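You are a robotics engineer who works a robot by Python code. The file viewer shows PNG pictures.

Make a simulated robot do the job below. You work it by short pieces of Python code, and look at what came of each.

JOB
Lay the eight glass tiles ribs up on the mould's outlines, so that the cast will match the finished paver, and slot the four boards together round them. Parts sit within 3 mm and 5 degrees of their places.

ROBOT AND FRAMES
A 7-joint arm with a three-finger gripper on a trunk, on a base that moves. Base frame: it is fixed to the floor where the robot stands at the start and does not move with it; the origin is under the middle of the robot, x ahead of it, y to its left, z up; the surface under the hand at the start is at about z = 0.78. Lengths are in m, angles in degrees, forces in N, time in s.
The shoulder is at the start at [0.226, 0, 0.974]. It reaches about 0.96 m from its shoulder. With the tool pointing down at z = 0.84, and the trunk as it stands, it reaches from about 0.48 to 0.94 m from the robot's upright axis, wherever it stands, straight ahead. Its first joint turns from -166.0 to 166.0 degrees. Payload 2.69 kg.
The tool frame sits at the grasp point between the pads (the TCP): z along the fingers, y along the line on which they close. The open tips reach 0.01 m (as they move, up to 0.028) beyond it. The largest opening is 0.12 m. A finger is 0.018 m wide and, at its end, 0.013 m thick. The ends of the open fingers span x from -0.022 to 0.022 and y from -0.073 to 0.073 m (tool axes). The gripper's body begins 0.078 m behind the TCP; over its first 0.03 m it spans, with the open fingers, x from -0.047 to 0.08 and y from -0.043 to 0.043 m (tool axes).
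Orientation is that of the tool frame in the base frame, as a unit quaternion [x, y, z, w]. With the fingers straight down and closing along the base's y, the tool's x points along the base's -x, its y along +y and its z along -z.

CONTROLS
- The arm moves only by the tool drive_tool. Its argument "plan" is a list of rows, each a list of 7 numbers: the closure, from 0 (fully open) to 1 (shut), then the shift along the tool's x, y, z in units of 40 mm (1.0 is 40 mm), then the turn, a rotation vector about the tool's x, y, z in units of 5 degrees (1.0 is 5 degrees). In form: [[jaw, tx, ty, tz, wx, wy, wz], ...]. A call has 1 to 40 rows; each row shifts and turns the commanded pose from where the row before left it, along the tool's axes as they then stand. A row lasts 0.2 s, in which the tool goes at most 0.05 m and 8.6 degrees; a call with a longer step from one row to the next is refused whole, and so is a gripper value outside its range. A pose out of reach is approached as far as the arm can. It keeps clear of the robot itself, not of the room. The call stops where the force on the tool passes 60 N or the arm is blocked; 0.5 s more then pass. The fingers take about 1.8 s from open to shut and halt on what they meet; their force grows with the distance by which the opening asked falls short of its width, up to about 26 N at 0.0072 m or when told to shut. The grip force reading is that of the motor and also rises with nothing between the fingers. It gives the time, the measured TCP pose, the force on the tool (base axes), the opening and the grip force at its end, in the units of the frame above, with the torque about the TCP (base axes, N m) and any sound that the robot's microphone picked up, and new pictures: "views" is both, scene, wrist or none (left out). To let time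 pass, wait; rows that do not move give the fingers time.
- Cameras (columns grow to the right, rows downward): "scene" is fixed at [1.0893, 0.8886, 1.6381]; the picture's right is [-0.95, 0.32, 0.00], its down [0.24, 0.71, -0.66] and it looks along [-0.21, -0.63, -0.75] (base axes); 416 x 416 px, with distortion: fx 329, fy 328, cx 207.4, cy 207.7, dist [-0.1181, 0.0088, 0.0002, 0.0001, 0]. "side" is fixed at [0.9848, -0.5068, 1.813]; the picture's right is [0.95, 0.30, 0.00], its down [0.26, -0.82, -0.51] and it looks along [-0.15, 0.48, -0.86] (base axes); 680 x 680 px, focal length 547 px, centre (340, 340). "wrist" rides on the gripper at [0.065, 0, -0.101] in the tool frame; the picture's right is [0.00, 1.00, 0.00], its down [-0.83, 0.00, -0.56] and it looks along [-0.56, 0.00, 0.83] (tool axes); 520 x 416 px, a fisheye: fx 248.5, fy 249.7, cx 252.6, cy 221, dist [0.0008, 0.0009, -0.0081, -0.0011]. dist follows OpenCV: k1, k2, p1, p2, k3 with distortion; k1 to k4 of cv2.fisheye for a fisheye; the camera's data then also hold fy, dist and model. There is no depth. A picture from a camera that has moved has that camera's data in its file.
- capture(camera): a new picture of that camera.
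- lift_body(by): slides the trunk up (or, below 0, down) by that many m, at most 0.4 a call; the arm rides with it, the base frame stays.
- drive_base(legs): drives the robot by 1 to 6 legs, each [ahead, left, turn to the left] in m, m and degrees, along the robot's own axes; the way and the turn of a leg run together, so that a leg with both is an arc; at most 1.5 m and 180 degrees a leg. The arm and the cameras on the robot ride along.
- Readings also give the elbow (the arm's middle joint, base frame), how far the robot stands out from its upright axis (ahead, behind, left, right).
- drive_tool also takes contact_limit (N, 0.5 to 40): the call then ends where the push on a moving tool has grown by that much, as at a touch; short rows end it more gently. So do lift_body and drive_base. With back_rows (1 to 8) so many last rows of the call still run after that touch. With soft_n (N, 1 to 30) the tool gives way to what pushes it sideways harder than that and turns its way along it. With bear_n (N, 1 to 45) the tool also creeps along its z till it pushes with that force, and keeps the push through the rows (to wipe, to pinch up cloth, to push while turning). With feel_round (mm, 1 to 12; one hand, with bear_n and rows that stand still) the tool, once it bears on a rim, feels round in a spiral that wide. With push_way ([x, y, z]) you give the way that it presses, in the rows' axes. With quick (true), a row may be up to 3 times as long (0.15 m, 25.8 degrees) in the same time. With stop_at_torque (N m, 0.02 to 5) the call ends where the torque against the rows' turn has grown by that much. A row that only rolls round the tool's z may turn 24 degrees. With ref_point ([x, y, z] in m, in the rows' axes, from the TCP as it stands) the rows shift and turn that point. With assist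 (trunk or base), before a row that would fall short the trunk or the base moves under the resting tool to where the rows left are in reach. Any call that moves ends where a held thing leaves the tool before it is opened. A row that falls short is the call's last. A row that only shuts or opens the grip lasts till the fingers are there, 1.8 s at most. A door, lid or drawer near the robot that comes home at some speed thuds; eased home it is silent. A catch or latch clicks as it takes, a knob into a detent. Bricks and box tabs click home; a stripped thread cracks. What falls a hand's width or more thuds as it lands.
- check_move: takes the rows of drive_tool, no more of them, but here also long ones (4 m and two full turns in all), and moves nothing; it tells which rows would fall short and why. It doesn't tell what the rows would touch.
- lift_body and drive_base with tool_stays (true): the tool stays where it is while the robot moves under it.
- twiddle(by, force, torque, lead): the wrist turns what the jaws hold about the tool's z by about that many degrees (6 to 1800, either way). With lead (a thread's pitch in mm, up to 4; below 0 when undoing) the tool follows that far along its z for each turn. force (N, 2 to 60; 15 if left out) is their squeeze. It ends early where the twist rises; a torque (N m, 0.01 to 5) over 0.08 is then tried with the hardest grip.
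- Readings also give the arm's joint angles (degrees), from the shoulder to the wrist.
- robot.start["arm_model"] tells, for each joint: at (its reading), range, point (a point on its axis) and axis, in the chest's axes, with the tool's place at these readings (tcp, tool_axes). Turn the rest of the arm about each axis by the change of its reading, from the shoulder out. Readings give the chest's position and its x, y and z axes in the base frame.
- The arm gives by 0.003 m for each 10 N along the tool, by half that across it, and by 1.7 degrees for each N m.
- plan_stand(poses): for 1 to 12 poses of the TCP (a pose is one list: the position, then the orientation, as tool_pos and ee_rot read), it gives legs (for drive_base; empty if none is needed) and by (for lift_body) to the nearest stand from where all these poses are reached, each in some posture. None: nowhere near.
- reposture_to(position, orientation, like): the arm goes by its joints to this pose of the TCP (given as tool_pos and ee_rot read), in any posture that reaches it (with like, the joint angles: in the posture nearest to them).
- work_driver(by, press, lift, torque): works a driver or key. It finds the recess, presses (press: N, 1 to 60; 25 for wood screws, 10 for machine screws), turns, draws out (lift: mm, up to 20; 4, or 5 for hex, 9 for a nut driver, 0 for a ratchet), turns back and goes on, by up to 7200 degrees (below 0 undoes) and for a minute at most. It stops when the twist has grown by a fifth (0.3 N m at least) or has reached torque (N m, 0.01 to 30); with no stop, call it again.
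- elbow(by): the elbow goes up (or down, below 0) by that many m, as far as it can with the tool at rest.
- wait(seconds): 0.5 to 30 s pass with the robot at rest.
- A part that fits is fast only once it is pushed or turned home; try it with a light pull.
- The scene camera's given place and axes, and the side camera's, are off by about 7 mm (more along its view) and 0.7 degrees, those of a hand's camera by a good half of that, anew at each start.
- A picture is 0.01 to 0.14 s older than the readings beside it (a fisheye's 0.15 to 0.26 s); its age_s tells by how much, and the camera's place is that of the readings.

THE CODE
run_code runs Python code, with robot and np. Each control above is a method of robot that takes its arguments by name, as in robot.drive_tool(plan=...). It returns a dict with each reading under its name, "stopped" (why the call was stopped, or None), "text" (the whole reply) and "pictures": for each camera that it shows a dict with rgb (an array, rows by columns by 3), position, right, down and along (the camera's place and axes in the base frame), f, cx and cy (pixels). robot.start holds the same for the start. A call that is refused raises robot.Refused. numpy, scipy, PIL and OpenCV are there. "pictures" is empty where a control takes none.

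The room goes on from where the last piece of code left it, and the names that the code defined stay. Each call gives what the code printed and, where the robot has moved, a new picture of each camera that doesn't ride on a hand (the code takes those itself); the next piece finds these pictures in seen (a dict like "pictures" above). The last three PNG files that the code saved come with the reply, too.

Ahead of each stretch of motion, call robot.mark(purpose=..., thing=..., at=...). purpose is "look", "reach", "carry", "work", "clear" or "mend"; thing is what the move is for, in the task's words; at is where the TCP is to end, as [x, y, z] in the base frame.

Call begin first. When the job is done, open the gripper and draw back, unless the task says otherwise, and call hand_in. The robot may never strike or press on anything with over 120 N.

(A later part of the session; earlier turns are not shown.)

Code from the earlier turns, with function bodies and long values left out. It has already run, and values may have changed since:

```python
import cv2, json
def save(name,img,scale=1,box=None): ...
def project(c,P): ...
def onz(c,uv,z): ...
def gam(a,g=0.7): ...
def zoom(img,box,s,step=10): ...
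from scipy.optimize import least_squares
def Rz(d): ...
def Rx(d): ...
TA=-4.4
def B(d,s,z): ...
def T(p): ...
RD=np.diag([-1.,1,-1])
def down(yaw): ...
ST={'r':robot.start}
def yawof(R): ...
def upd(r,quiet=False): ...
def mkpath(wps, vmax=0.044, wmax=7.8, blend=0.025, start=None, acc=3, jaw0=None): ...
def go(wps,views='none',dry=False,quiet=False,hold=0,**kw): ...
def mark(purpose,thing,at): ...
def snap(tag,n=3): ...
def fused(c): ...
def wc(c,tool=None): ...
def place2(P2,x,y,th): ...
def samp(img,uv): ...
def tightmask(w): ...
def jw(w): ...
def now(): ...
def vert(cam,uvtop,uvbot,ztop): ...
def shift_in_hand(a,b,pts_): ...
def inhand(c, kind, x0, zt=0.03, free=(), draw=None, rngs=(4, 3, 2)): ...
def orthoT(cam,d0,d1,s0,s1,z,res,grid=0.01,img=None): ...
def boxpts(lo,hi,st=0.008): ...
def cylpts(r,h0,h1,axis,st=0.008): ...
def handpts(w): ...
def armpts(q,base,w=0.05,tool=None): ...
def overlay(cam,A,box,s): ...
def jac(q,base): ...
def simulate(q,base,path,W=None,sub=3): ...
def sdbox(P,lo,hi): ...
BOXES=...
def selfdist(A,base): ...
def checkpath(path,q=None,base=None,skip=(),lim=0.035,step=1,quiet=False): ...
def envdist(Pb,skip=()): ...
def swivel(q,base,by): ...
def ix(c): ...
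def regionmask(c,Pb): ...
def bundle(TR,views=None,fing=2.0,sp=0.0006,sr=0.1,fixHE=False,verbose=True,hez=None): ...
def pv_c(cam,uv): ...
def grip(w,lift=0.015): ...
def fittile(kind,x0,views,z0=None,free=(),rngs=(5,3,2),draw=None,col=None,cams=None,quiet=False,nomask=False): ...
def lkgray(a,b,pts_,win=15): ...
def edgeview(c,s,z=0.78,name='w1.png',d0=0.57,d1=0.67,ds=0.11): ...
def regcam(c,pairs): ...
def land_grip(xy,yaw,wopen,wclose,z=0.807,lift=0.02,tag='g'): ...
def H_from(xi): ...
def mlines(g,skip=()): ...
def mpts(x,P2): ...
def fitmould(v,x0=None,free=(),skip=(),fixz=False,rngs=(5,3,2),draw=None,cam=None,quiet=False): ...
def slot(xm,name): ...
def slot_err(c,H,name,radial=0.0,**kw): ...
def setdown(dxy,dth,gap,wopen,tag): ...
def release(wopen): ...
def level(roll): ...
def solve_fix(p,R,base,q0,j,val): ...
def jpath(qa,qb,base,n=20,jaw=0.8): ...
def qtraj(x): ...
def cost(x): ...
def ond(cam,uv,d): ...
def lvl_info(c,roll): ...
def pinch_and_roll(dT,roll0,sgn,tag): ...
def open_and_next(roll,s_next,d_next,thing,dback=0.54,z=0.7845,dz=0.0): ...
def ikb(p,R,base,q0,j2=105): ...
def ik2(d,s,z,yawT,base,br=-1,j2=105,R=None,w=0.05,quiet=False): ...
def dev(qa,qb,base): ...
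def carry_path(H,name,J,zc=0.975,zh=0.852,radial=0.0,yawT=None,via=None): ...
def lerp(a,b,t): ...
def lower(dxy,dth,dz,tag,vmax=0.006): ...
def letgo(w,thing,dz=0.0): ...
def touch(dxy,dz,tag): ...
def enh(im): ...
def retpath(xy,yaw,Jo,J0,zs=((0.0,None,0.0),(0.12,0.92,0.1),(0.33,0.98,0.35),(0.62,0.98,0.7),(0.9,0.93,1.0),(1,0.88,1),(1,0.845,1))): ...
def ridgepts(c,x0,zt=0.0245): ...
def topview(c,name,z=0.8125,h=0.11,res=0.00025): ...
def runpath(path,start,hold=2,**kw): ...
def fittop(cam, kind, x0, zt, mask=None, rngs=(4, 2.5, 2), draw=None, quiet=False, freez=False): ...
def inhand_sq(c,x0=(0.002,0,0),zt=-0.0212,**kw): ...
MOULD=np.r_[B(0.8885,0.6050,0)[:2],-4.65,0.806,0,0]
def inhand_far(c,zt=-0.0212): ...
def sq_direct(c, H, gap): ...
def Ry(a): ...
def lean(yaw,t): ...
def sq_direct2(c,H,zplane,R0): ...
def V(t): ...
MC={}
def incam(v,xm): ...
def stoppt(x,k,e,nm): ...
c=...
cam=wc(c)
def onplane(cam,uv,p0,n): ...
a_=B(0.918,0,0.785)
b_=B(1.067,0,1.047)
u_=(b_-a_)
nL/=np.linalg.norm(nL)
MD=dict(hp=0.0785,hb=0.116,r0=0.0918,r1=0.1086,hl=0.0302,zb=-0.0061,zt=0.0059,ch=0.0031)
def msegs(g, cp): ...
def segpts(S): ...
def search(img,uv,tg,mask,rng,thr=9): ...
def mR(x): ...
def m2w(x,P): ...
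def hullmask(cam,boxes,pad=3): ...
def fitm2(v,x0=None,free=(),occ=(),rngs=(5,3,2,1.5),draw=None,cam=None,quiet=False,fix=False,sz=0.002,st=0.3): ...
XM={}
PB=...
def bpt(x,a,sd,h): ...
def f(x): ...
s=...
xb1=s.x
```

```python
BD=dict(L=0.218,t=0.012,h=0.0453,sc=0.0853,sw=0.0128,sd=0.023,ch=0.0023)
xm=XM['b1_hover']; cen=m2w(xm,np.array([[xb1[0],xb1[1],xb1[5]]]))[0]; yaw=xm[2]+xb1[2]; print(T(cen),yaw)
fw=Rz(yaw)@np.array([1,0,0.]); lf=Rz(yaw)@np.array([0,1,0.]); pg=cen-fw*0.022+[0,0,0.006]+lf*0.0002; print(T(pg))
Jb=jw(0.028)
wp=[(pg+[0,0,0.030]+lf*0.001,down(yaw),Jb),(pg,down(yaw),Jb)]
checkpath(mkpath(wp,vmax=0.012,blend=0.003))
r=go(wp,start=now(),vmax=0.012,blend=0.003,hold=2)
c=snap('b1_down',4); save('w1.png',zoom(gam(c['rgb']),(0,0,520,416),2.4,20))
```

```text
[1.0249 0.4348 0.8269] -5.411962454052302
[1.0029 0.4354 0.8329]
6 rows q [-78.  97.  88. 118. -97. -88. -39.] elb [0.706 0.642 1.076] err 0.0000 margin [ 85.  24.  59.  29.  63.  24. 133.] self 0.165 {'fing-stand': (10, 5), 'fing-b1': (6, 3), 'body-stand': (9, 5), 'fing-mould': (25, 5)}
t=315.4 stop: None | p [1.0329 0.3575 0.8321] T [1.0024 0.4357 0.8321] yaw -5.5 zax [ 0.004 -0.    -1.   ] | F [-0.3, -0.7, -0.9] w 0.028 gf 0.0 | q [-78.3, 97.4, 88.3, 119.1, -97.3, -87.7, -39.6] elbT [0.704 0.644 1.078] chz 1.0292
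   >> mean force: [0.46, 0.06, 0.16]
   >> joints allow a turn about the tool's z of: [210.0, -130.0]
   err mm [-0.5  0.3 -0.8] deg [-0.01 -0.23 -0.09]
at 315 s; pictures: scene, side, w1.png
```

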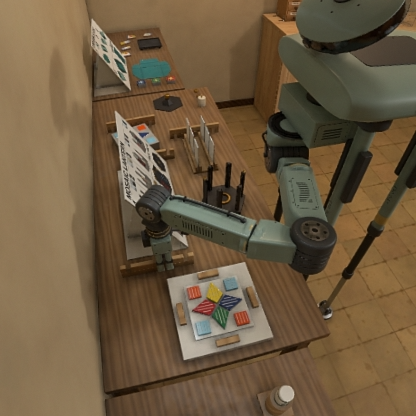

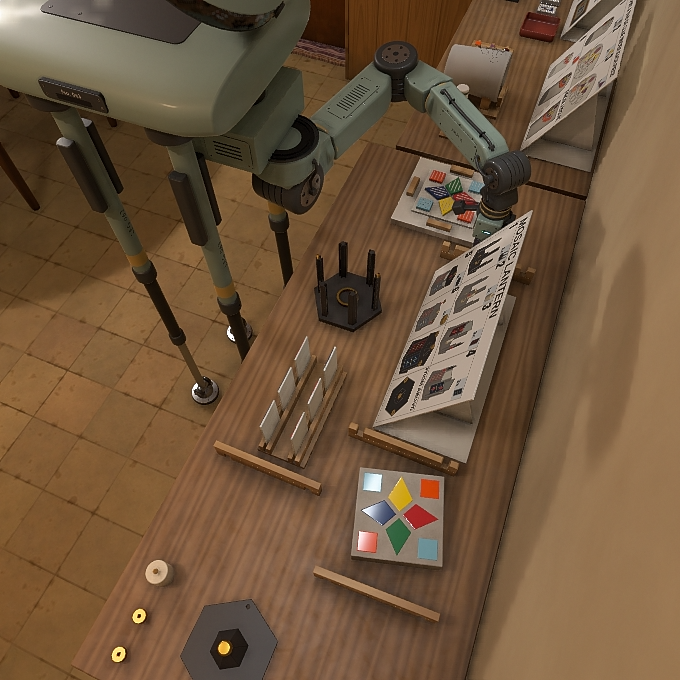

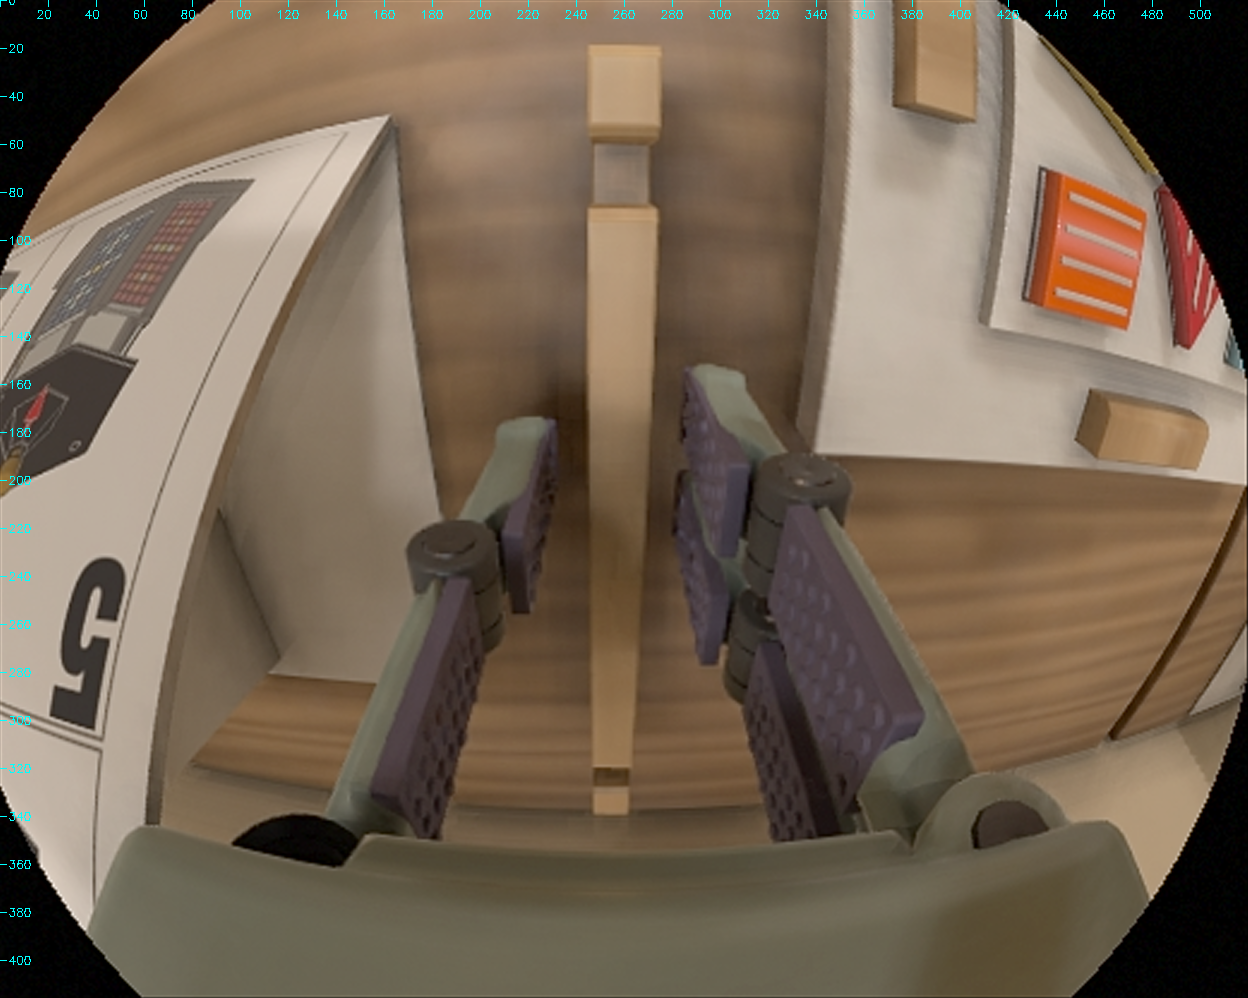

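```python
def bsegs(up,cp):
    g=BD; L,t,sc,sw,ch=g['L']/2,g['t']/2,g['sc'],g['sw']/2,g['ch']; S=[]; A=lambda *a:np.array(a,float)
    spans=[(-L+ch+.001,-sc-sw-ch-.001,3),(-sc+sw+ch+.001,sc-sw-ch-.001,40),(sc+sw+ch+.001,L-ch-.001,3)] if up else [(-L+.002,L-.002,48)]
    for sd in (-1,1):
        for a,b,n in spans: S.append((A(a,sd*t,0),A(b,sd*t,0),n,'side'))
    def cross(u,z): S.append((A(u,-t*0.6,z),A(u,t*0.6,z),5,'cross'))
    if up:
        for u,out in ((-L,-1),(-sc-sw,1),(-sc+sw,-1),(sc-sw,1),(sc+sw,-1),(L,1)):
            k=(cp[0]-u)*out   # >0: the camera sees the wall below this bevel
            if k<-cp[2]: cross(u-out*ch,0)      # bevel hidden
            else: cross(u,-ch)
    else:
        for u,out in ((-L,-1),(L,1)): cross(u,0)
    return S
def bR(x): return Rz(x[2])@Ry(x[4])
def b2w(x,P): return P@bR(x).T+[x[0],x[1],x[3]]
def bbox(x,grow=0.0):
    L,t,h=BD['L']/2+grow,BD['t']/2+grow,BD['h']; return b2w(x,np.array([[u,v,z] for u in (-L,L) for v,z in ((-t,0),(t,0),(t,-h),(-t,-h))]))
def fitb(v,x0,up=True,cam=None,rngs=(4,2.5,1.5),sz=0.001,sp=0.3,draw=None,quiet=False,mask=None,occ=()):
    cam=cam or wc(v); x=np.r_[x0[:5],0.0]; xi=x.copy(); img=cam['rgb']; mask=tightmask(v['w']) if mask is None else mask
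    if len(occ): mask=mask&~hullmask(cam,occ)
    cp=bR(x).T@(cam['position']-[x[0],x[1],x[3]]); P,E,nm=segpts(bsegs(up,cp)); sgn=np.array([np.sign(p[1]) if n=='side' else 0 for p,n in zip(P,nm)])
    for rng in rngs:
        uv=project(cam,b2w(x,P)); tg=project(cam,b2w(x,P+E*1e-4))-uv; tg/=np.linalg.norm(tg,axis=1,keepdims=True)
        kk,U,N=search(img,uv,tg,mask,rng,thr=6)
        def f(x): return np.r_[((project(cam,b2w(x,P[kk]+np.outer(sgn[kk],[0,x[5],0])))-U)*N).sum(1),(x[3]-xi[3])/sz,(x[4]-xi[4])/sp,x[5]/0.0005,(x[0]-xi[0])/0.02]
        s=least_squares(f,x,loss='soft_l1',f_scale=0.3,x_scale=[1e-3,1e-3,1,1e-3,1,1e-3]); x=s.x
    res=f(x)[:len(kk)]
    if not quiet: print('board xy',x[:2].round(4),'T',T([x[0],x[1],x[3]]),'th %.2f pitch %.2f dt %.2f'%(x[2],x[4],x[5]*2e3),'n',len(kk),'cross',sum(nm[k]=='cross' for k in kk),'med %.2f'%np.median(np.abs(res)))
    if draw:
        im=zoom(gam(img),(150,0,370,360),3.2,0)
        for q,e in zip(U,res): cv2.circle(im,(int(round((q[0]-150)*3.2)),int(round(q[1]*3.2))),2,(0,255,0) if abs(e)<0.6 else (255,0,0),-1)
        save(draw,im)
    return x[:5]
def handcam(v): return wc(v,(np.zeros(3),RD))
hb0=fitb(c,[0.022,0,0,-0.006,0],cam=handcam(c),draw='w1.png')
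Jg=jw(0.004); ST['jaw']=Jg
r=upd(robot.drive_tool(plan=[[Jg,0,0,0,0,0,0]]*2))
c=snap('b1_closed',4); hb1=fitb(c,hb0,cam=handcam(c))
if 0.009<r['gripper_width']<0.0135:
    p,R=now(); mark('carry','first slots-up board',B(0.867,0.52,0.852))
    r=go([(p+[0,0,0.012],R,Jg),(p+B(-0.004,0.006,0.045),R,Jg)],start=(p,R),vmax=0.014,acc=3,blend=0.003,hold=1)
    c=snap('b1_lift',4); hb1=fitb(c,hb1,cam=handcam(c),draw='w2.png')
```

```text
board xy [0.0219 0.0004] T [ 0.0218  0.0021 -0.0064] th 0.12 pitch 0.12 dt -0.09 n 122 cross 30 med 0.16
t=316.6 stop: None | p [1.0329 0.3575 0.8321] T [1.0024 0.4357 0.8321] yaw -5.5 zax [ 0.004 -0.    -1.   ] | F [0.0, -0.3, -0.4] w 0.0122 gf 18.7 | q [-78.3, 97.4, 88.3, 119.1, -97.3, -87.7, -39.6] elbT [0.704 0.644 1.078] chz 1.0292
   >> mean force: [-0.17, -0.11, -0.11]
   >> joints allow a turn about the tool's z of: [210.0, -130.0]
board xy [0.0222 0.0002] T [ 0.0221  0.0019 -0.0058] th 0.11 pitch 0.16 dt -0.06 n 81 cross 24 med 0.14
t=318.1 stop: None | p [1.0293 0.3628 0.8775] T [0.9984 0.4407 0.8775] yaw -5.5 zax [ 0.004 -0.    -1.   ] | F [0.6, -0.8, -1.1] w 0.0122 gf 18.5 | q [-79.4, 100.2, 83.1, 118.2, -102.2, -91.0, -38.2] elbT [0.698 0.642 1.101] chz 1.0308
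   >> joints allow a turn about the tool's z of: [210.0, -130.0]
   err mm [-0.4 -0.5 -0.1] deg [ 0.08 -0.06 -0.07]
board xy [0.0214 0.0002] T [ 0.0214  0.0019 -0.0069] th 0.10 pitch -0.88 dt -0.18 n 83 cross 25 med 0.20
at 318 s; pictures: scene, side, w1.png, w2.png
```

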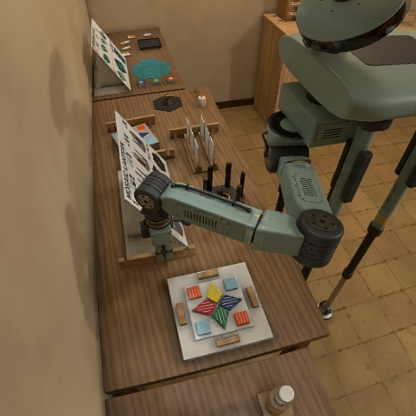

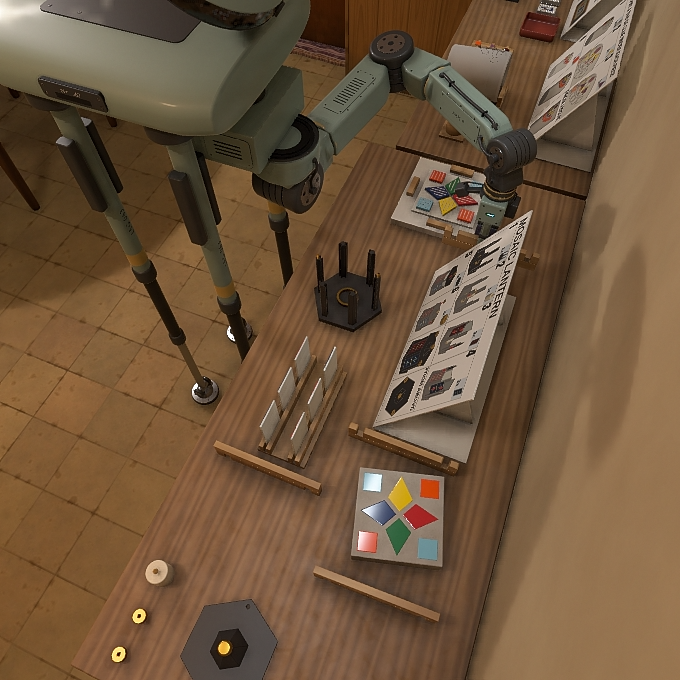

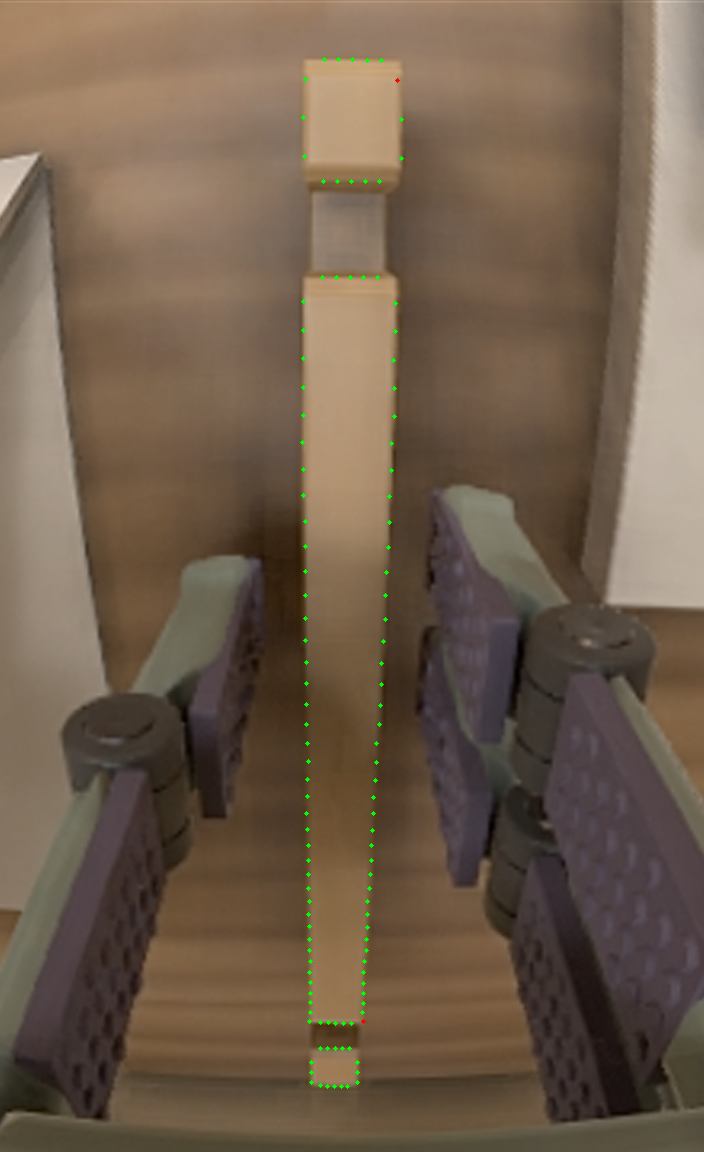

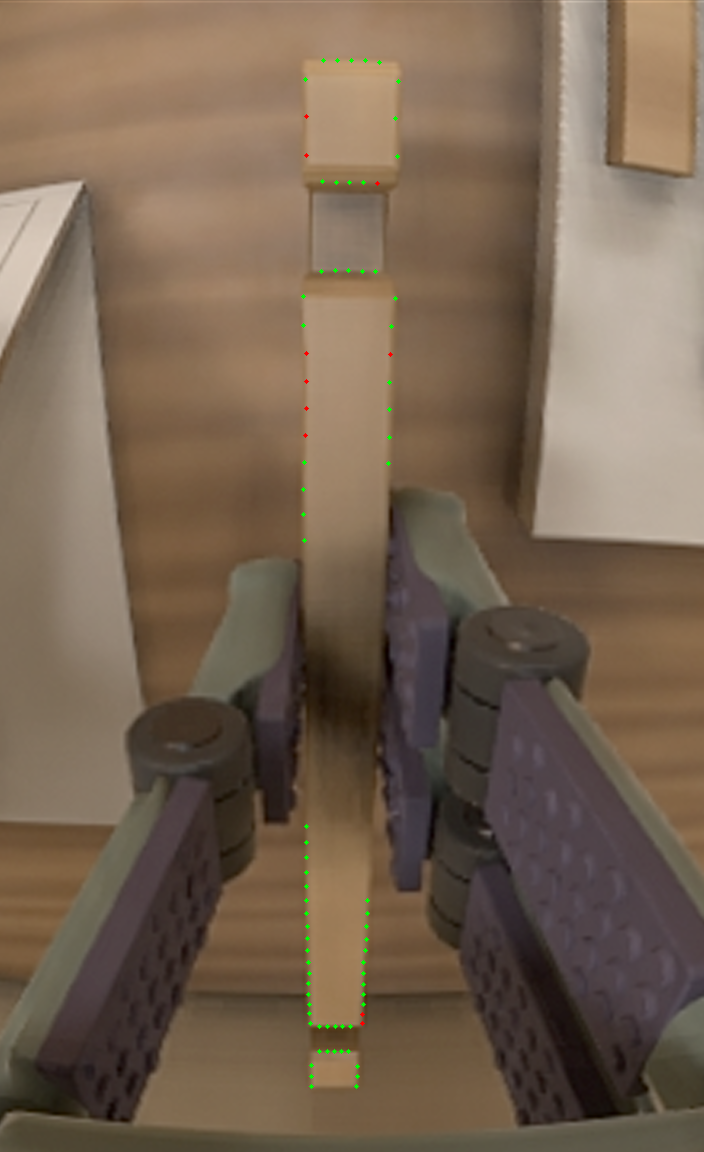

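```python
HBd=np.array([0.0221,0.0003,0.11,-0.006,0.14]); GR=0.0851
MOULD=np.r_[B(0.8882,0.6045,0)[:2],-4.66,0.806,0,0]
def held(c,hb):
    # board pose (4x4-like R,p) in the world for this view
    p,R=fused(c); Rh=R@RD; return Rh@bR(hb),p+Rh@np.array([hb[0],hb[1],hb[3]])
def heldbox(c,hb,grow=0.0):
    p,R=fused(c); return p+bbox(hb,grow)@(R@RD).T
def groove_target(xm,k,hb,yawT):
    u=np.array([np.cos(k*np.pi/2),np.sin(k*np.pi/2),0]); cen=m2w(xm,(u*GR+[0,0,MD['zb']+BD['h']])[None])[0]
    th=xm[2]+np.round((yawT+TA-xm[2])/90)*90; yaw=th-hb[2]
    return cen-Rz(yaw)@np.array([hb[0],hb[1],hb[3]]),yaw
PLACED=[]
def groove_err(c,k,hb,draw=None,**kw):
    occ=[heldbox(c,hb)]+[m2w(MOULD,P) for P in PLACED]
    xm,_=fitm2(c,occ=occ,draw=draw,**kw); Rb,pb=held(c,hb); Rm=mR(xm); Rr=Rm.T@Rb; pr=Rm.T@(pb-[xm[0],xm[1],xm[3]])
    u=np.array([np.cos(k*np.pi/2),np.sin(k*np.pi/2),0]); v=np.array([-u[1],u[0],0]); ax=Rr[:,0]*np.sign(Rr[:,0]@v)
    bot=pr+Rr@[0,0,-BD['h']]; dth=-np.degrees(np.arctan2(-ax@u,ax@v))
    tog=u*GR-bot*[1,1,0]
    print('bottom centre: out %.2f along %.2f gap %.2f | yaw to go %.2f | end rise(+v) %.2f mm | lean out %.2f deg | to go T'%((bot@u-GR)*1e3,bot@v*1e3,(bot[2]-MD['zb'])*1e3,dth,ax[2]*109,np.degrees(Rr[:,2]@u)),(T(Rm@tog)*1e3)[:2].round(2))
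    return dict(xm=xm,tog=Rm@tog,dth=dth,gap=bot[2]-MD['zb'],u=Rm@u,v=Rm@v,cen=pb,bot=pb+Rb@[0,0,-BD['h']],Rb=Rb,Rm=Rm)
pt,yaw=groove_target(MOULD,3,HBd,0); print(T(pt),yaw); p,R=now(); J=ST['jaw']
wp=[((p+pt)/2*[1,1,0]+[0,0,0.884],down((yaw+yawof(R))/2),J),(pt+[0,0,0.026],down(yaw),J)]
path=mkpath(wp,vmax=0.03,acc=3); qs,best=checkpath(path,skip=('b1',))
r=go(wp,start=(p,R),vmax=0.03,acc=3,hold=2); BOXES.pop('b1',None)
c=snap('b1_mhover',4); hb=fitb(c,HBd,cam=handcam(c),rngs=(2,1.5,1.5)); e=groove_err(c,3,HBd,draw='w1.png')
```

```text
[0.8657 0.5192 0.8512] -4.7700000000000005
8 rows q [-106.   97.   79.  132. -103.  -93.  -27.] elb [0.53  0.651 1.083] err 0.0000 margin [ 58.  24.  64.  15.  61.  22. 134.] self 0.118 {'fing-stand': (19, 0), 'body-stand': (19, 0)}
t=320.2 stop: None | p [0.9027 0.4506 0.8785] T [0.8655 0.5185 0.8785] yaw -4.8 zax [-0.004  0.    -1.   ] | F [-0.1, 0.2, -1.2] w 0.0122 gf 18.4 | q [-106.3, 97.0, 78.3, 132.6, -103.2, -94.0, -26.6] elbT [0.529 0.651 1.082] chz 1.0296
   >> mean force: [-0.37, 0.22, -0.49]
   >> joints allow a turn about the tool's z of: [200.0, -120.0]
   err mm [-0.3 -0.7  1.3] deg [ 0.01  0.23 -0.04]
board xy [0.0215 0.0002] T [ 0.0214  0.0018 -0.0067] th 0.15 pitch -0.71 dt -0.17 n 83 cross 25 med 0.18
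mould2 T [0.8892 0.6056 0.8078] th -4.56 tilt [0.02 0.14] n 162 med 0.18 {}
bottom centre: out 1.26 along -1.67 gap 24.80 | yaw to go 0.20 | end rise(+v) -0.42 mm | lean out -0.03 deg | to go T [1.67 1.25]
at 320 s; pictures: scene, side, w1.png
```

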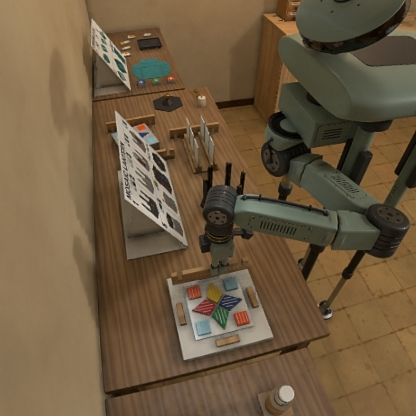

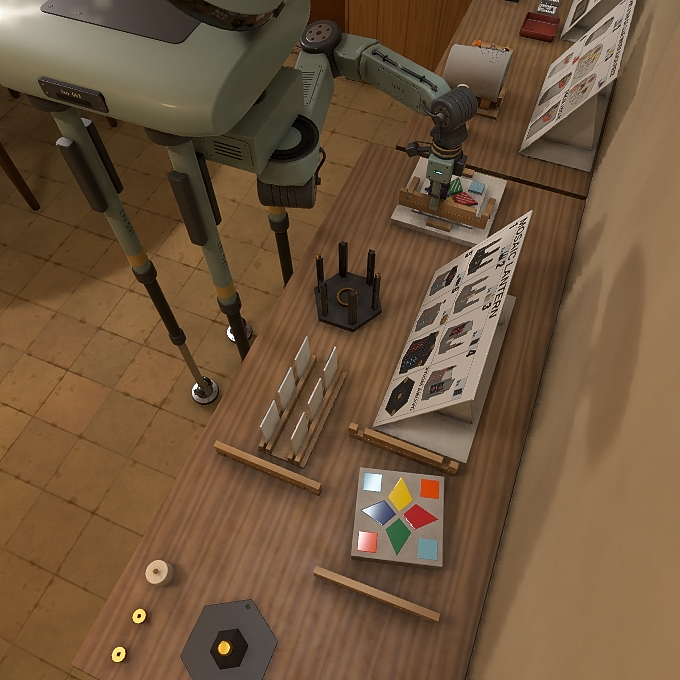

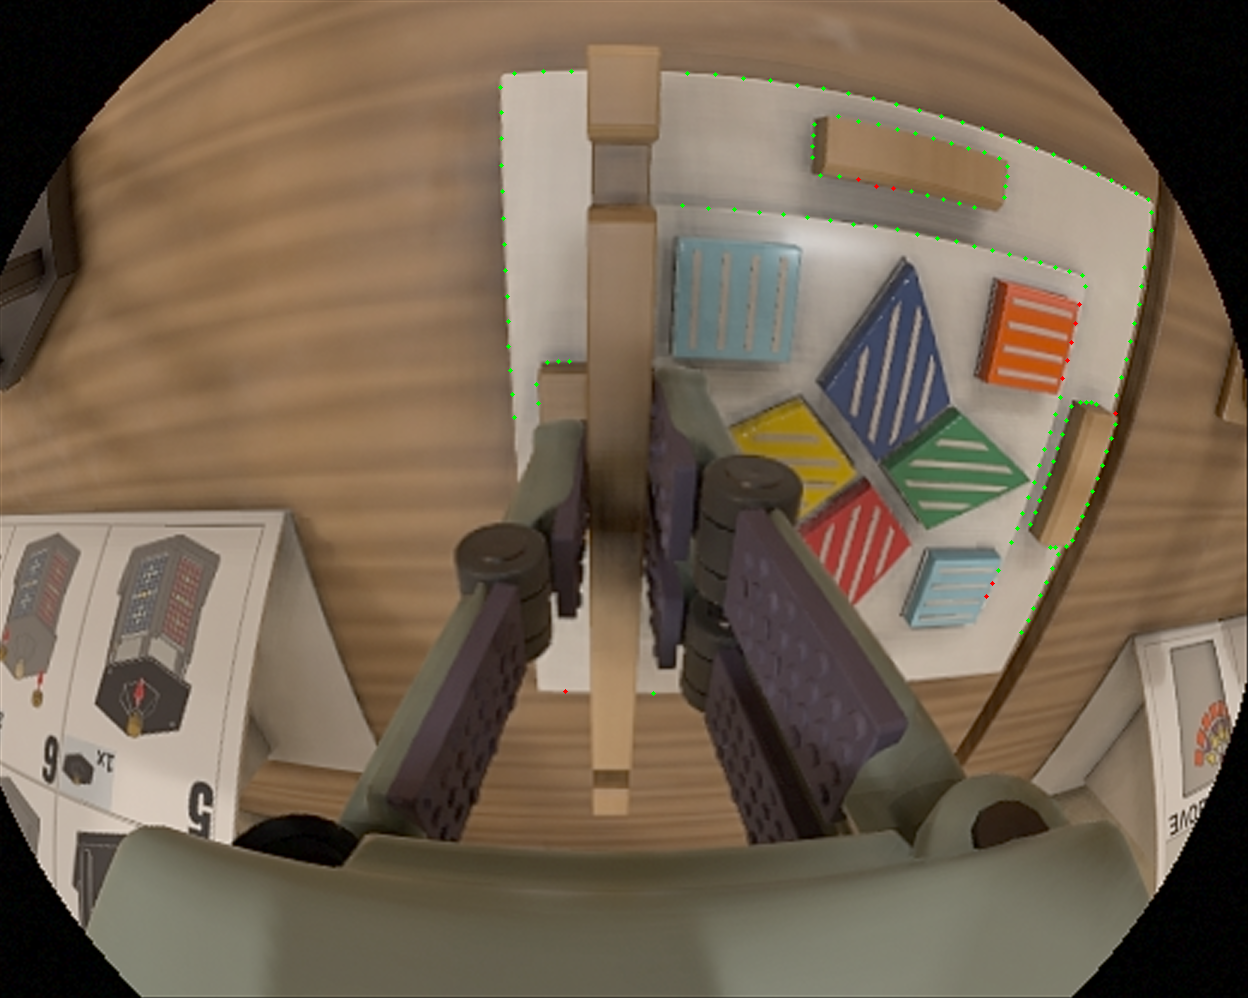

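```python
def rowsof(v):
    out=[]
    for r0,cs in ((19,(252,268)),(59,(252,266)),(86,(252,266)),(320,(250,260)),(327,(250,260)),(339,(250,260))):
        pr=v['rgb'][r0-4:r0+5,cs[0]:cs[1]].astype(float).mean(1); g=np.linalg.norm(np.diff(pr,axis=0),axis=1); j=np.argmax(g); sl=slice(max(j-1,0),j+2); out.append(r0-3.5+(g[sl]*np.arange(8)[sl]).sum()/g[sl].sum())
    return np.round(out,1)
for t in ('b1_closed','b1_lift','b1_mhover'): print(t,rowsof(V(t)))
def bmove(e,dz,tag,out=0.0003,gain=1.0,vmax=0.005,rot=True,**kw):
    p,R=now(); J=ST['jaw']; Q=Rz(e['dth']) if rot else np.eye(3); dv=(e['tog']+e['u']*out)*[gain,gain,0]
    p1=e['bot']+Q@(p-e['bot'])+dv
    r=go([(p1+[0,0,-dz*0.5],Q@R,J),(p1+[0,0,-dz],Q@R,J)],start=(p,R),vmax=vmax,acc=2,blend=0,hold=2,**kw); return snap(tag,4)
c=bmove(e,e['gap']-0.0108,'b1_low'); e=groove_err(c,3,HBd); save('w1.png',zoom(gam(c['rgb']),(190,0,370,200),5))
```

```text
b1_closed [ 18.6  60.4  87.3 320.6 328.4 339.4]
b1_lift [ 18.7  60.4  84.6 320.6 328.3 339.4]
b1_mhover [ 18.6  60.4  84.6 320.5 328.3 339.4]
t=321.5 stop: None | p [0.905  0.451  0.8627] T [0.8677 0.5191 0.8627] yaw -4.4 zax [-0.004  0.    -1.   ] | F [0.5, 0.9, -1.3] w 0.0122 gf 18.5 | q [-106.1, 96.8, 80.6, 132.7, -101.5, -92.5, -27.1] elbT [0.535 0.652 1.074] chz 1.0288
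   >> mean force: [0.19, 0.0, -0.67]
   >> joints allow a turn about the tool's z of: [200.0, -140.0]
   err mm [ 0.4 -0.9 -1.2] deg [-0.    0.01  0.31]
mould2 T [0.8892 0.6047 0.8067] th -4.64 tilt [0.07 0.  ] n 157 med 0.13 {}
bottom centre: out 0.11 along 0.56 gap 10.70 | yaw to go -0.36 | end rise(+v) -0.64 mm | lean out -0.09 deg | to go T [-0.56  0.12]
at 322 s; pictures: scene, side, w1.png
```

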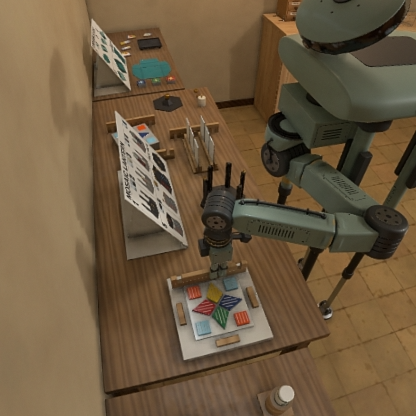

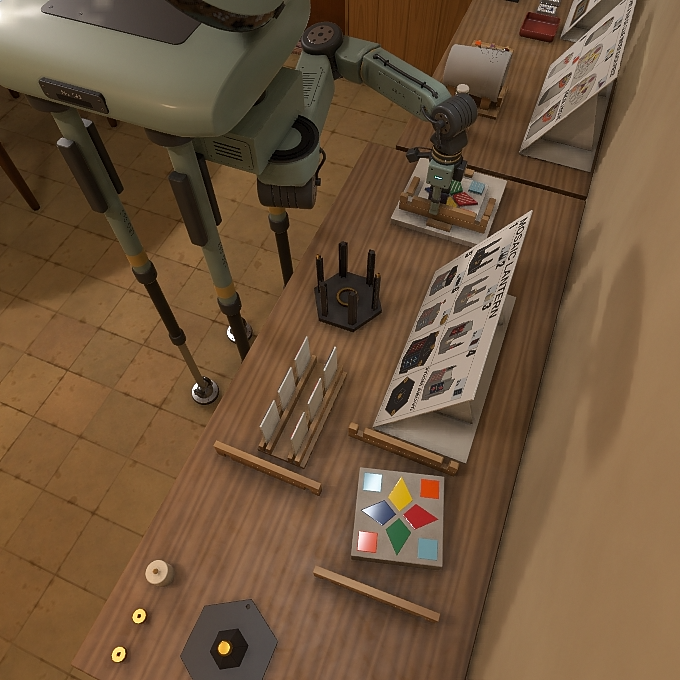

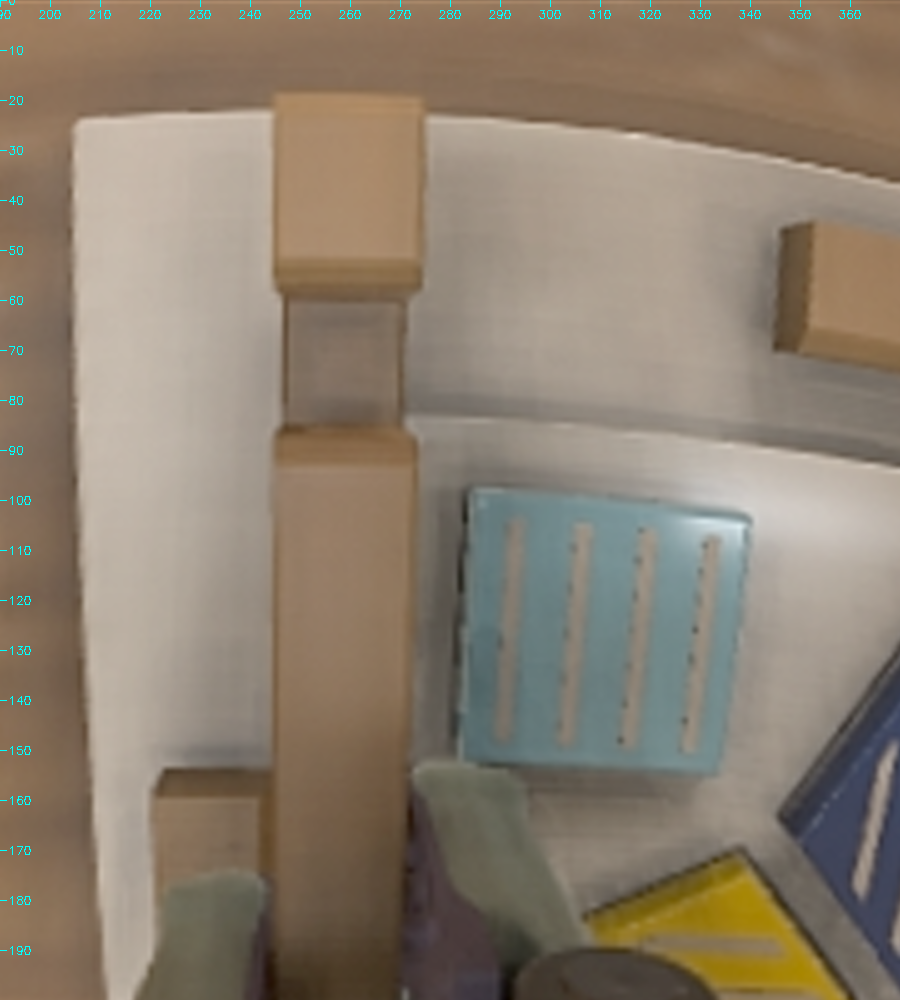

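```python
e['dth']*=0.5; e['tog']=e['tog']-e['v']*(e['tog']@e['v'])*0.3
c=bmove(e,e['gap']-0.0008,'b1_in',out=0.0004,vmax=0.0014,contact_limit=5); e=groove_err(c,3,HBd); save('w1.png',zoom(gam(c['rgb']),(190,0,370,200),5))
```

```text
t=323.5 stop: stopped in row 7: the force on the tool changed by as much as was asked; the commanded pose now lies on the row's line, as far along as the tool got | p [0.9047 0.4531 0.8586] T [0.8673 0.5212 0.8586] yaw -4.5 zax [ 0.002  0.002 -1.   ] | F [-0.3, 0.4, -0.1] w 0.0122 gf 18.1 | q [-106.5, 96.3, 81.0, 133.1, -100.6, -92.1, -27.1] elbT [0.531 0.652 1.074] chz 1.0288
   >> joints allow a turn about the tool's z of: [200.0, -140.0]
   >> stopped in row 7: the force on the tool changed by as much as was asked; the commanded pose now lies on the row's line, as far along as the tool got
   err mm [0.3 2.2 5.9] deg [ 0.12 -0.32  0.1 ]
mould2 T [0.8893 0.6058 0.8069] th -4.71 tilt [0.05 0.01] n 156 med 0.16 {}
bottom centre: out 0.02 along 0.42 gap 6.68 | yaw to go -0.38 | end rise(+v) 0.06 mm | lean out 0.03 deg | to go T [-0.42  0.02]
at 323 s; pictures: scene, side, w1.png
```

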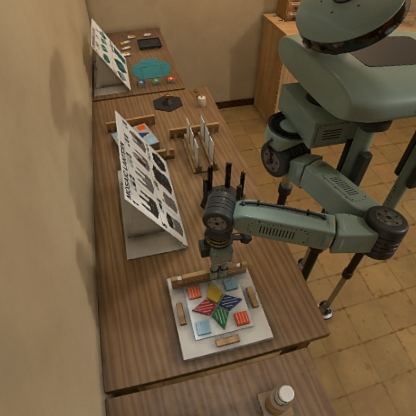

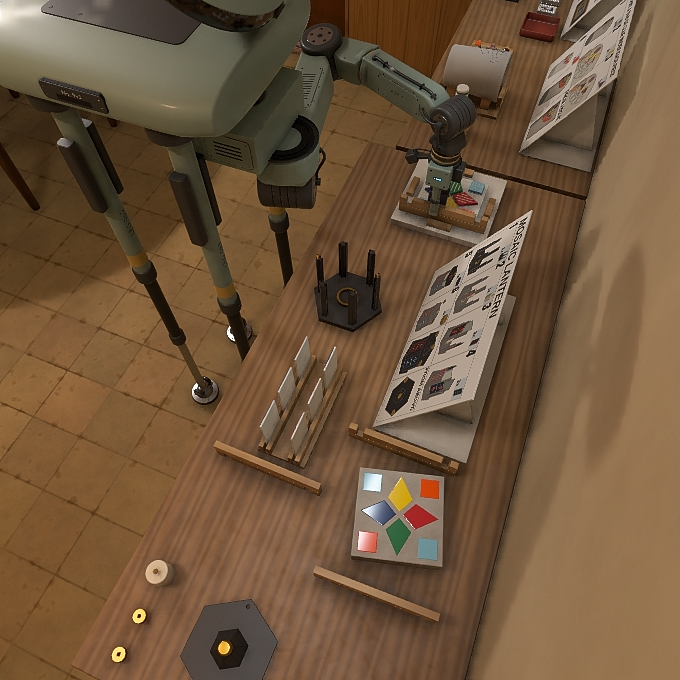

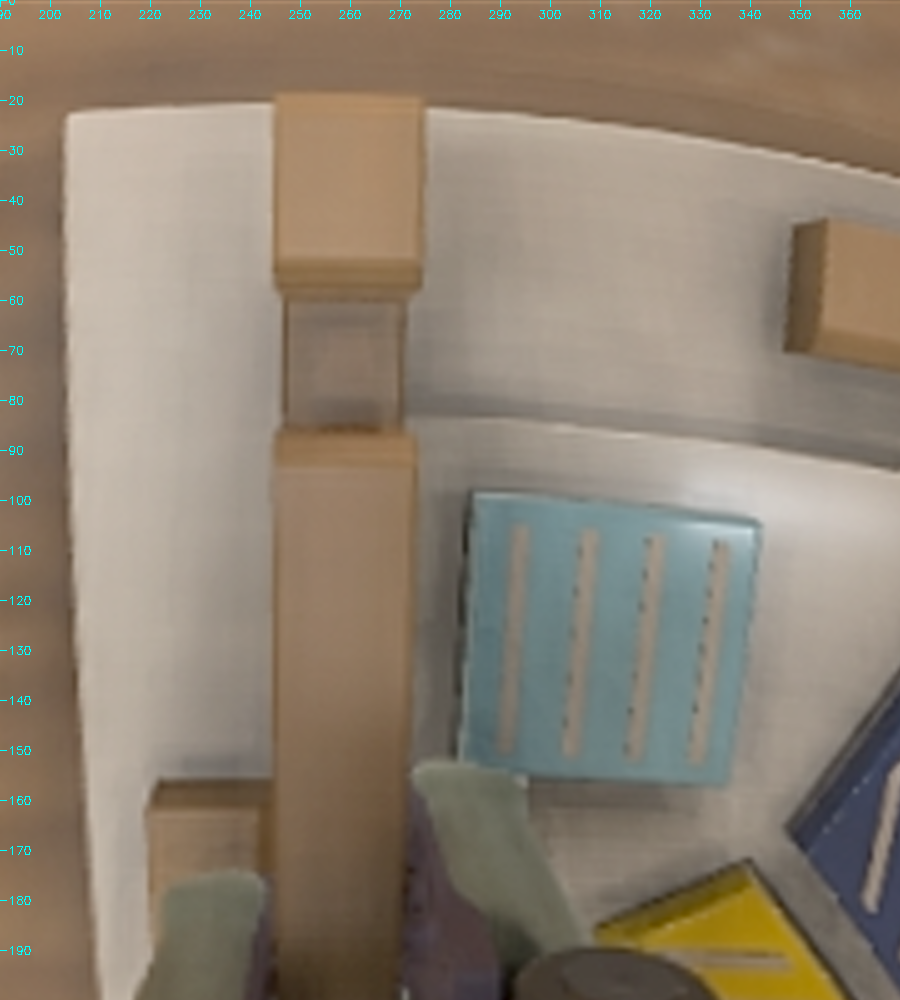

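```python
print(rowsof(c), ST['r']['ft_torque'])
mark('carry','first slots-up board',B(0.866,0.519,0.852))
p,R=now(); J=ST['jaw']; Q=Rz(-0.42); dv=e['u']*0.0007-e['v']*0.0003; p1=e['bot']+Q@(p-e['bot'])+dv
r=go([(p1+[0,0,0.0003],Q@R,J)],start=(p,R),vmax=0.001,acc=1,blend=0,hold=2)
c=snap('b1_in2',4); e=groove_err(c,3,HBd); print(ST['r']['ft_torque'])
```

```text
[ 18.6  60.4  86.8 320.6 328.5 340.1] [0.0, -0.01, 0.02]
t=324.1 stop: None | p [0.9044 0.4497 0.8578] T [0.8672 0.5178 0.8578] yaw -4.9 zax [ 0.002  0.004 -1.   ] | F [-0.3, -0.2, 0.1] w 0.0122 gf 18.3 | q [-106.6, 96.2, 81.0, 133.4, -100.6, -92.2, -26.7] elbT [0.531 0.654 1.072] chz 1.0288
   >> mean force: [-0.11, 0.27, -0.86]
   >> joints allow a turn about the tool's z of: [200.0, -150.0]
   err mm [ 0.3 -2.  -1.1] deg [ 0.16  0.04 -0.07]
mould2 T [0.8898 0.605  0.8068] th -4.68 tilt [0.08 0.02] n 156 med 0.14 {}
bottom centre: out 0.87 along -0.89 gap 6.31 | yaw to go 0.13 | end rise(+v) 0.02 mm | lean out 0.08 deg | to go T [0.89 0.87]
[0.06, 0.01, 0.04]
at 324 s; pictures: scene, side
```

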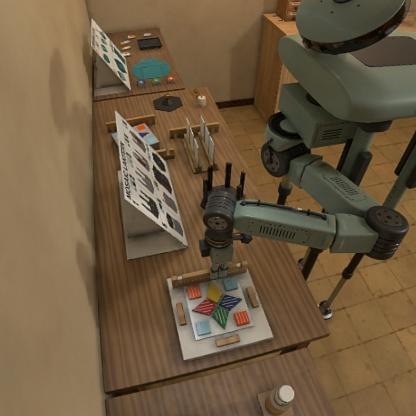

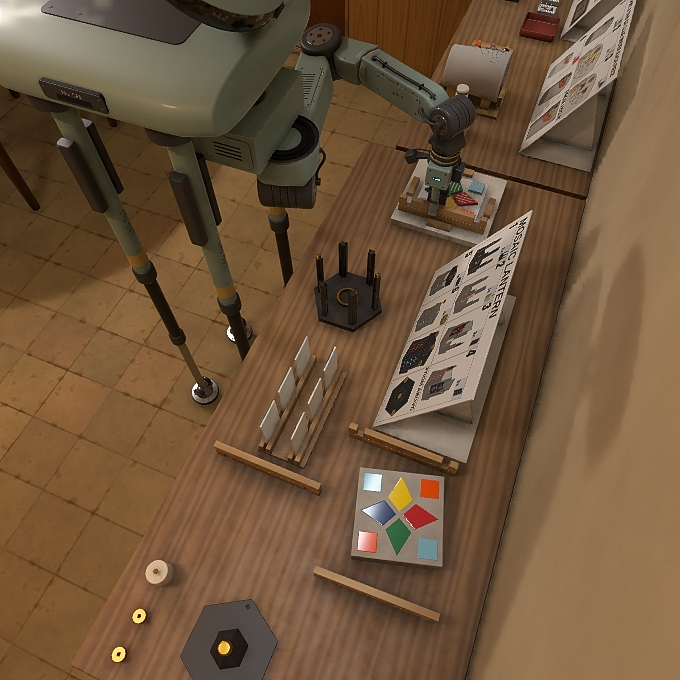

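```python
e['tog']=e['tog']-e['v']*(e['tog']@e['v'])*0.25
c=bmove(e,e['gap']-0.0002,'b1_in3',out=0.00065,vmax=0.0012,rot=False,contact_limit=5); e=groove_err(c,3,HBd); print(rowsof(c),ST['r']['ft_torque']); save('w1.png',zoom(gam(c['rgb']),(190,0,370,200),5))
```

```text
t=326.1 stop: None | p [0.9051 0.4509 0.8524] T [0.8678 0.519  0.8524] yaw -4.9 zax [ 0.002  0.004 -1.   ] | F [0.3, -0.1, -0.4] w 0.0122 gf 18.7 | q [-106.4, 95.9, 81.7, 133.3, -99.9, -91.9, -26.8] elbT [0.531 0.652 1.071] chz 1.0289
   >> mean force: [0.17, 0.26, -0.46]
   >> joints allow a turn about the tool's z of: [200.0, -140.0]
   err mm [ 0.8 -0.1  0.4] deg [ 0.08  0.02 -0.  ]
mould2 T [0.8897 0.6056 0.8062] th -4.68 tilt [ 0.1 -0. ] n 156 med 0.15 {}
bottom centre: out 0.75 along 0.43 gap 1.71 | yaw to go 0.09 | end rise(+v) -0.06 mm | lean out 0.06 deg | to go T [-0.43  0.75]
[ 18.7  60.2  86.8 320.6 328.6 339.8] [-0.02, -0.02, 0.0]
at 326 s; pictures: scene, side, w1.png
```

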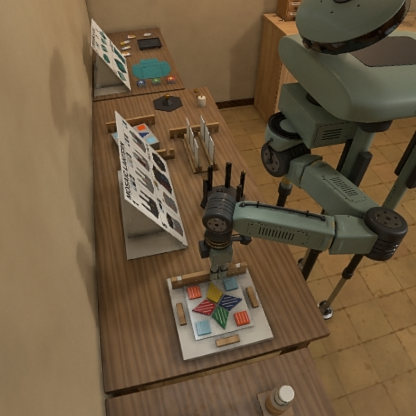

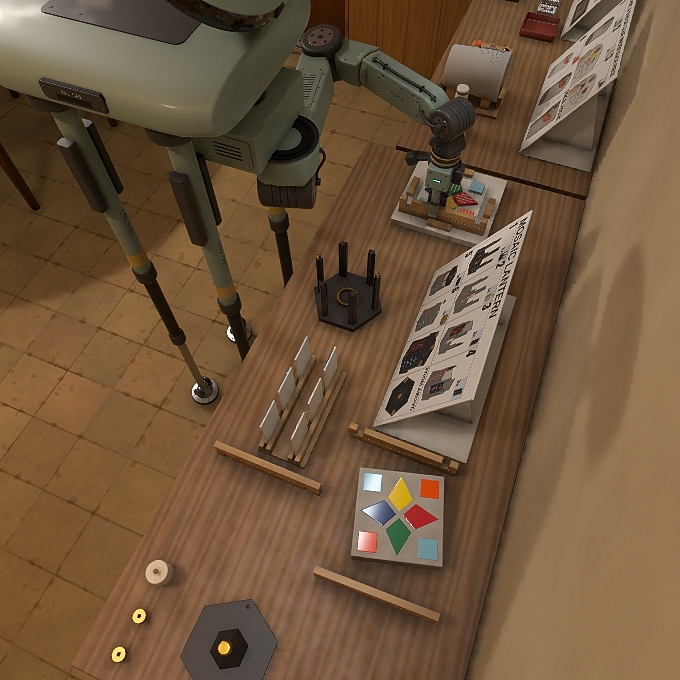

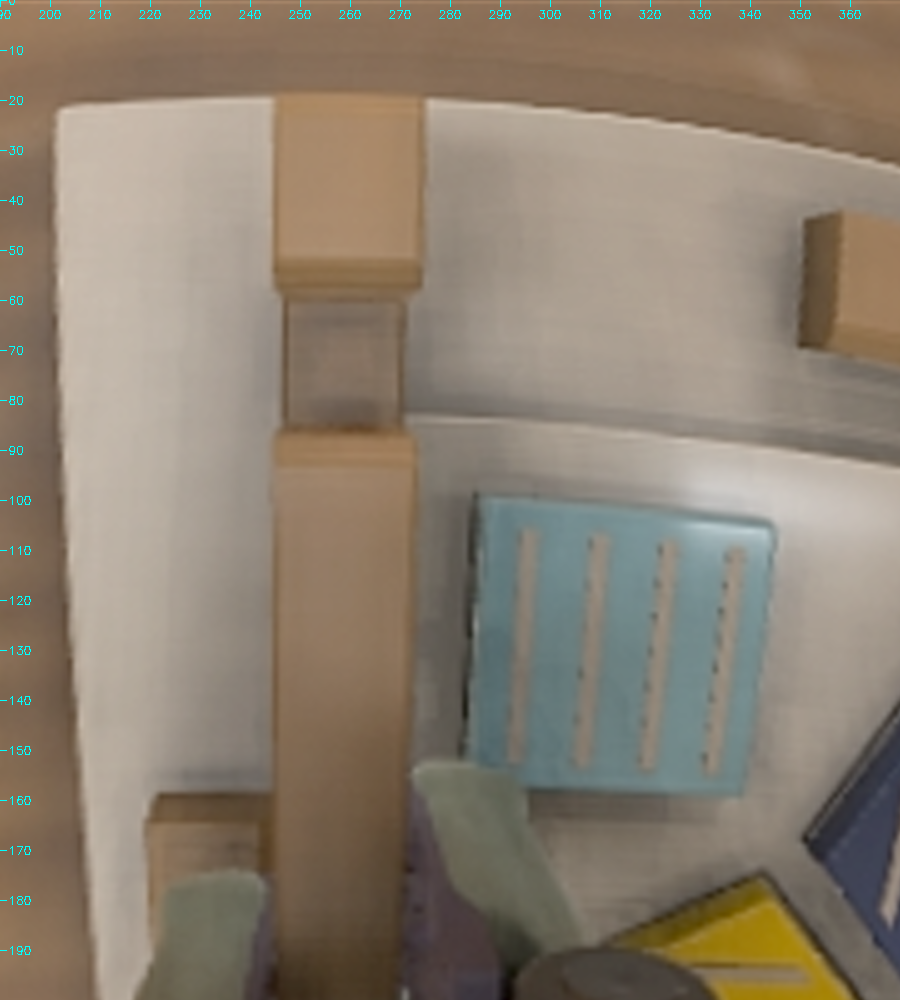

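```python
dv=-e['v']*0.0003-e['u']*0.0002
c=touch(dv[:2],0.0018,'b1_set'); e=groove_err(c,3,HBd); print(rowsof(c),ST['r']['ft_torque'])
```

```text
t=326.8 stop: None | p [0.9042 0.452  0.8515] T [0.8669 0.52   0.8515] yaw -4.9 zax [ 0.002 -0.002 -1.   ] | F [1.0, -0.1, 2.9] w 0.0122 gf 17.8 | q [-106.6, 95.7, 81.8, 133.3, -99.8, -91.9, -26.6] elbT [0.53  0.653 1.07 ] chz 1.0289
   >> mean force: [0.46, -0.95, 2.98]
   >> joints allow a turn about the tool's z of: [200.0, -140.0]
   err mm [-0.5  0.4  0.4] deg [-0.27  0.01 -0.05]
mould2 T [0.8898 0.605  0.8058] th -4.75 tilt [-0.02  0.02] n 153 med 0.16 {}
bottom centre: out 0.09 along -0.13 gap 0.82 | yaw to go 0.11 | end rise(+v) 0.06 mm | lean out -0.07 deg | to go T [0.13 0.09]
[ 18.6  60.3  86.8 320.6 328.5 339.6] [-0.02, 0.16, -0.03]
at 327 s; pictures: scene, side
```

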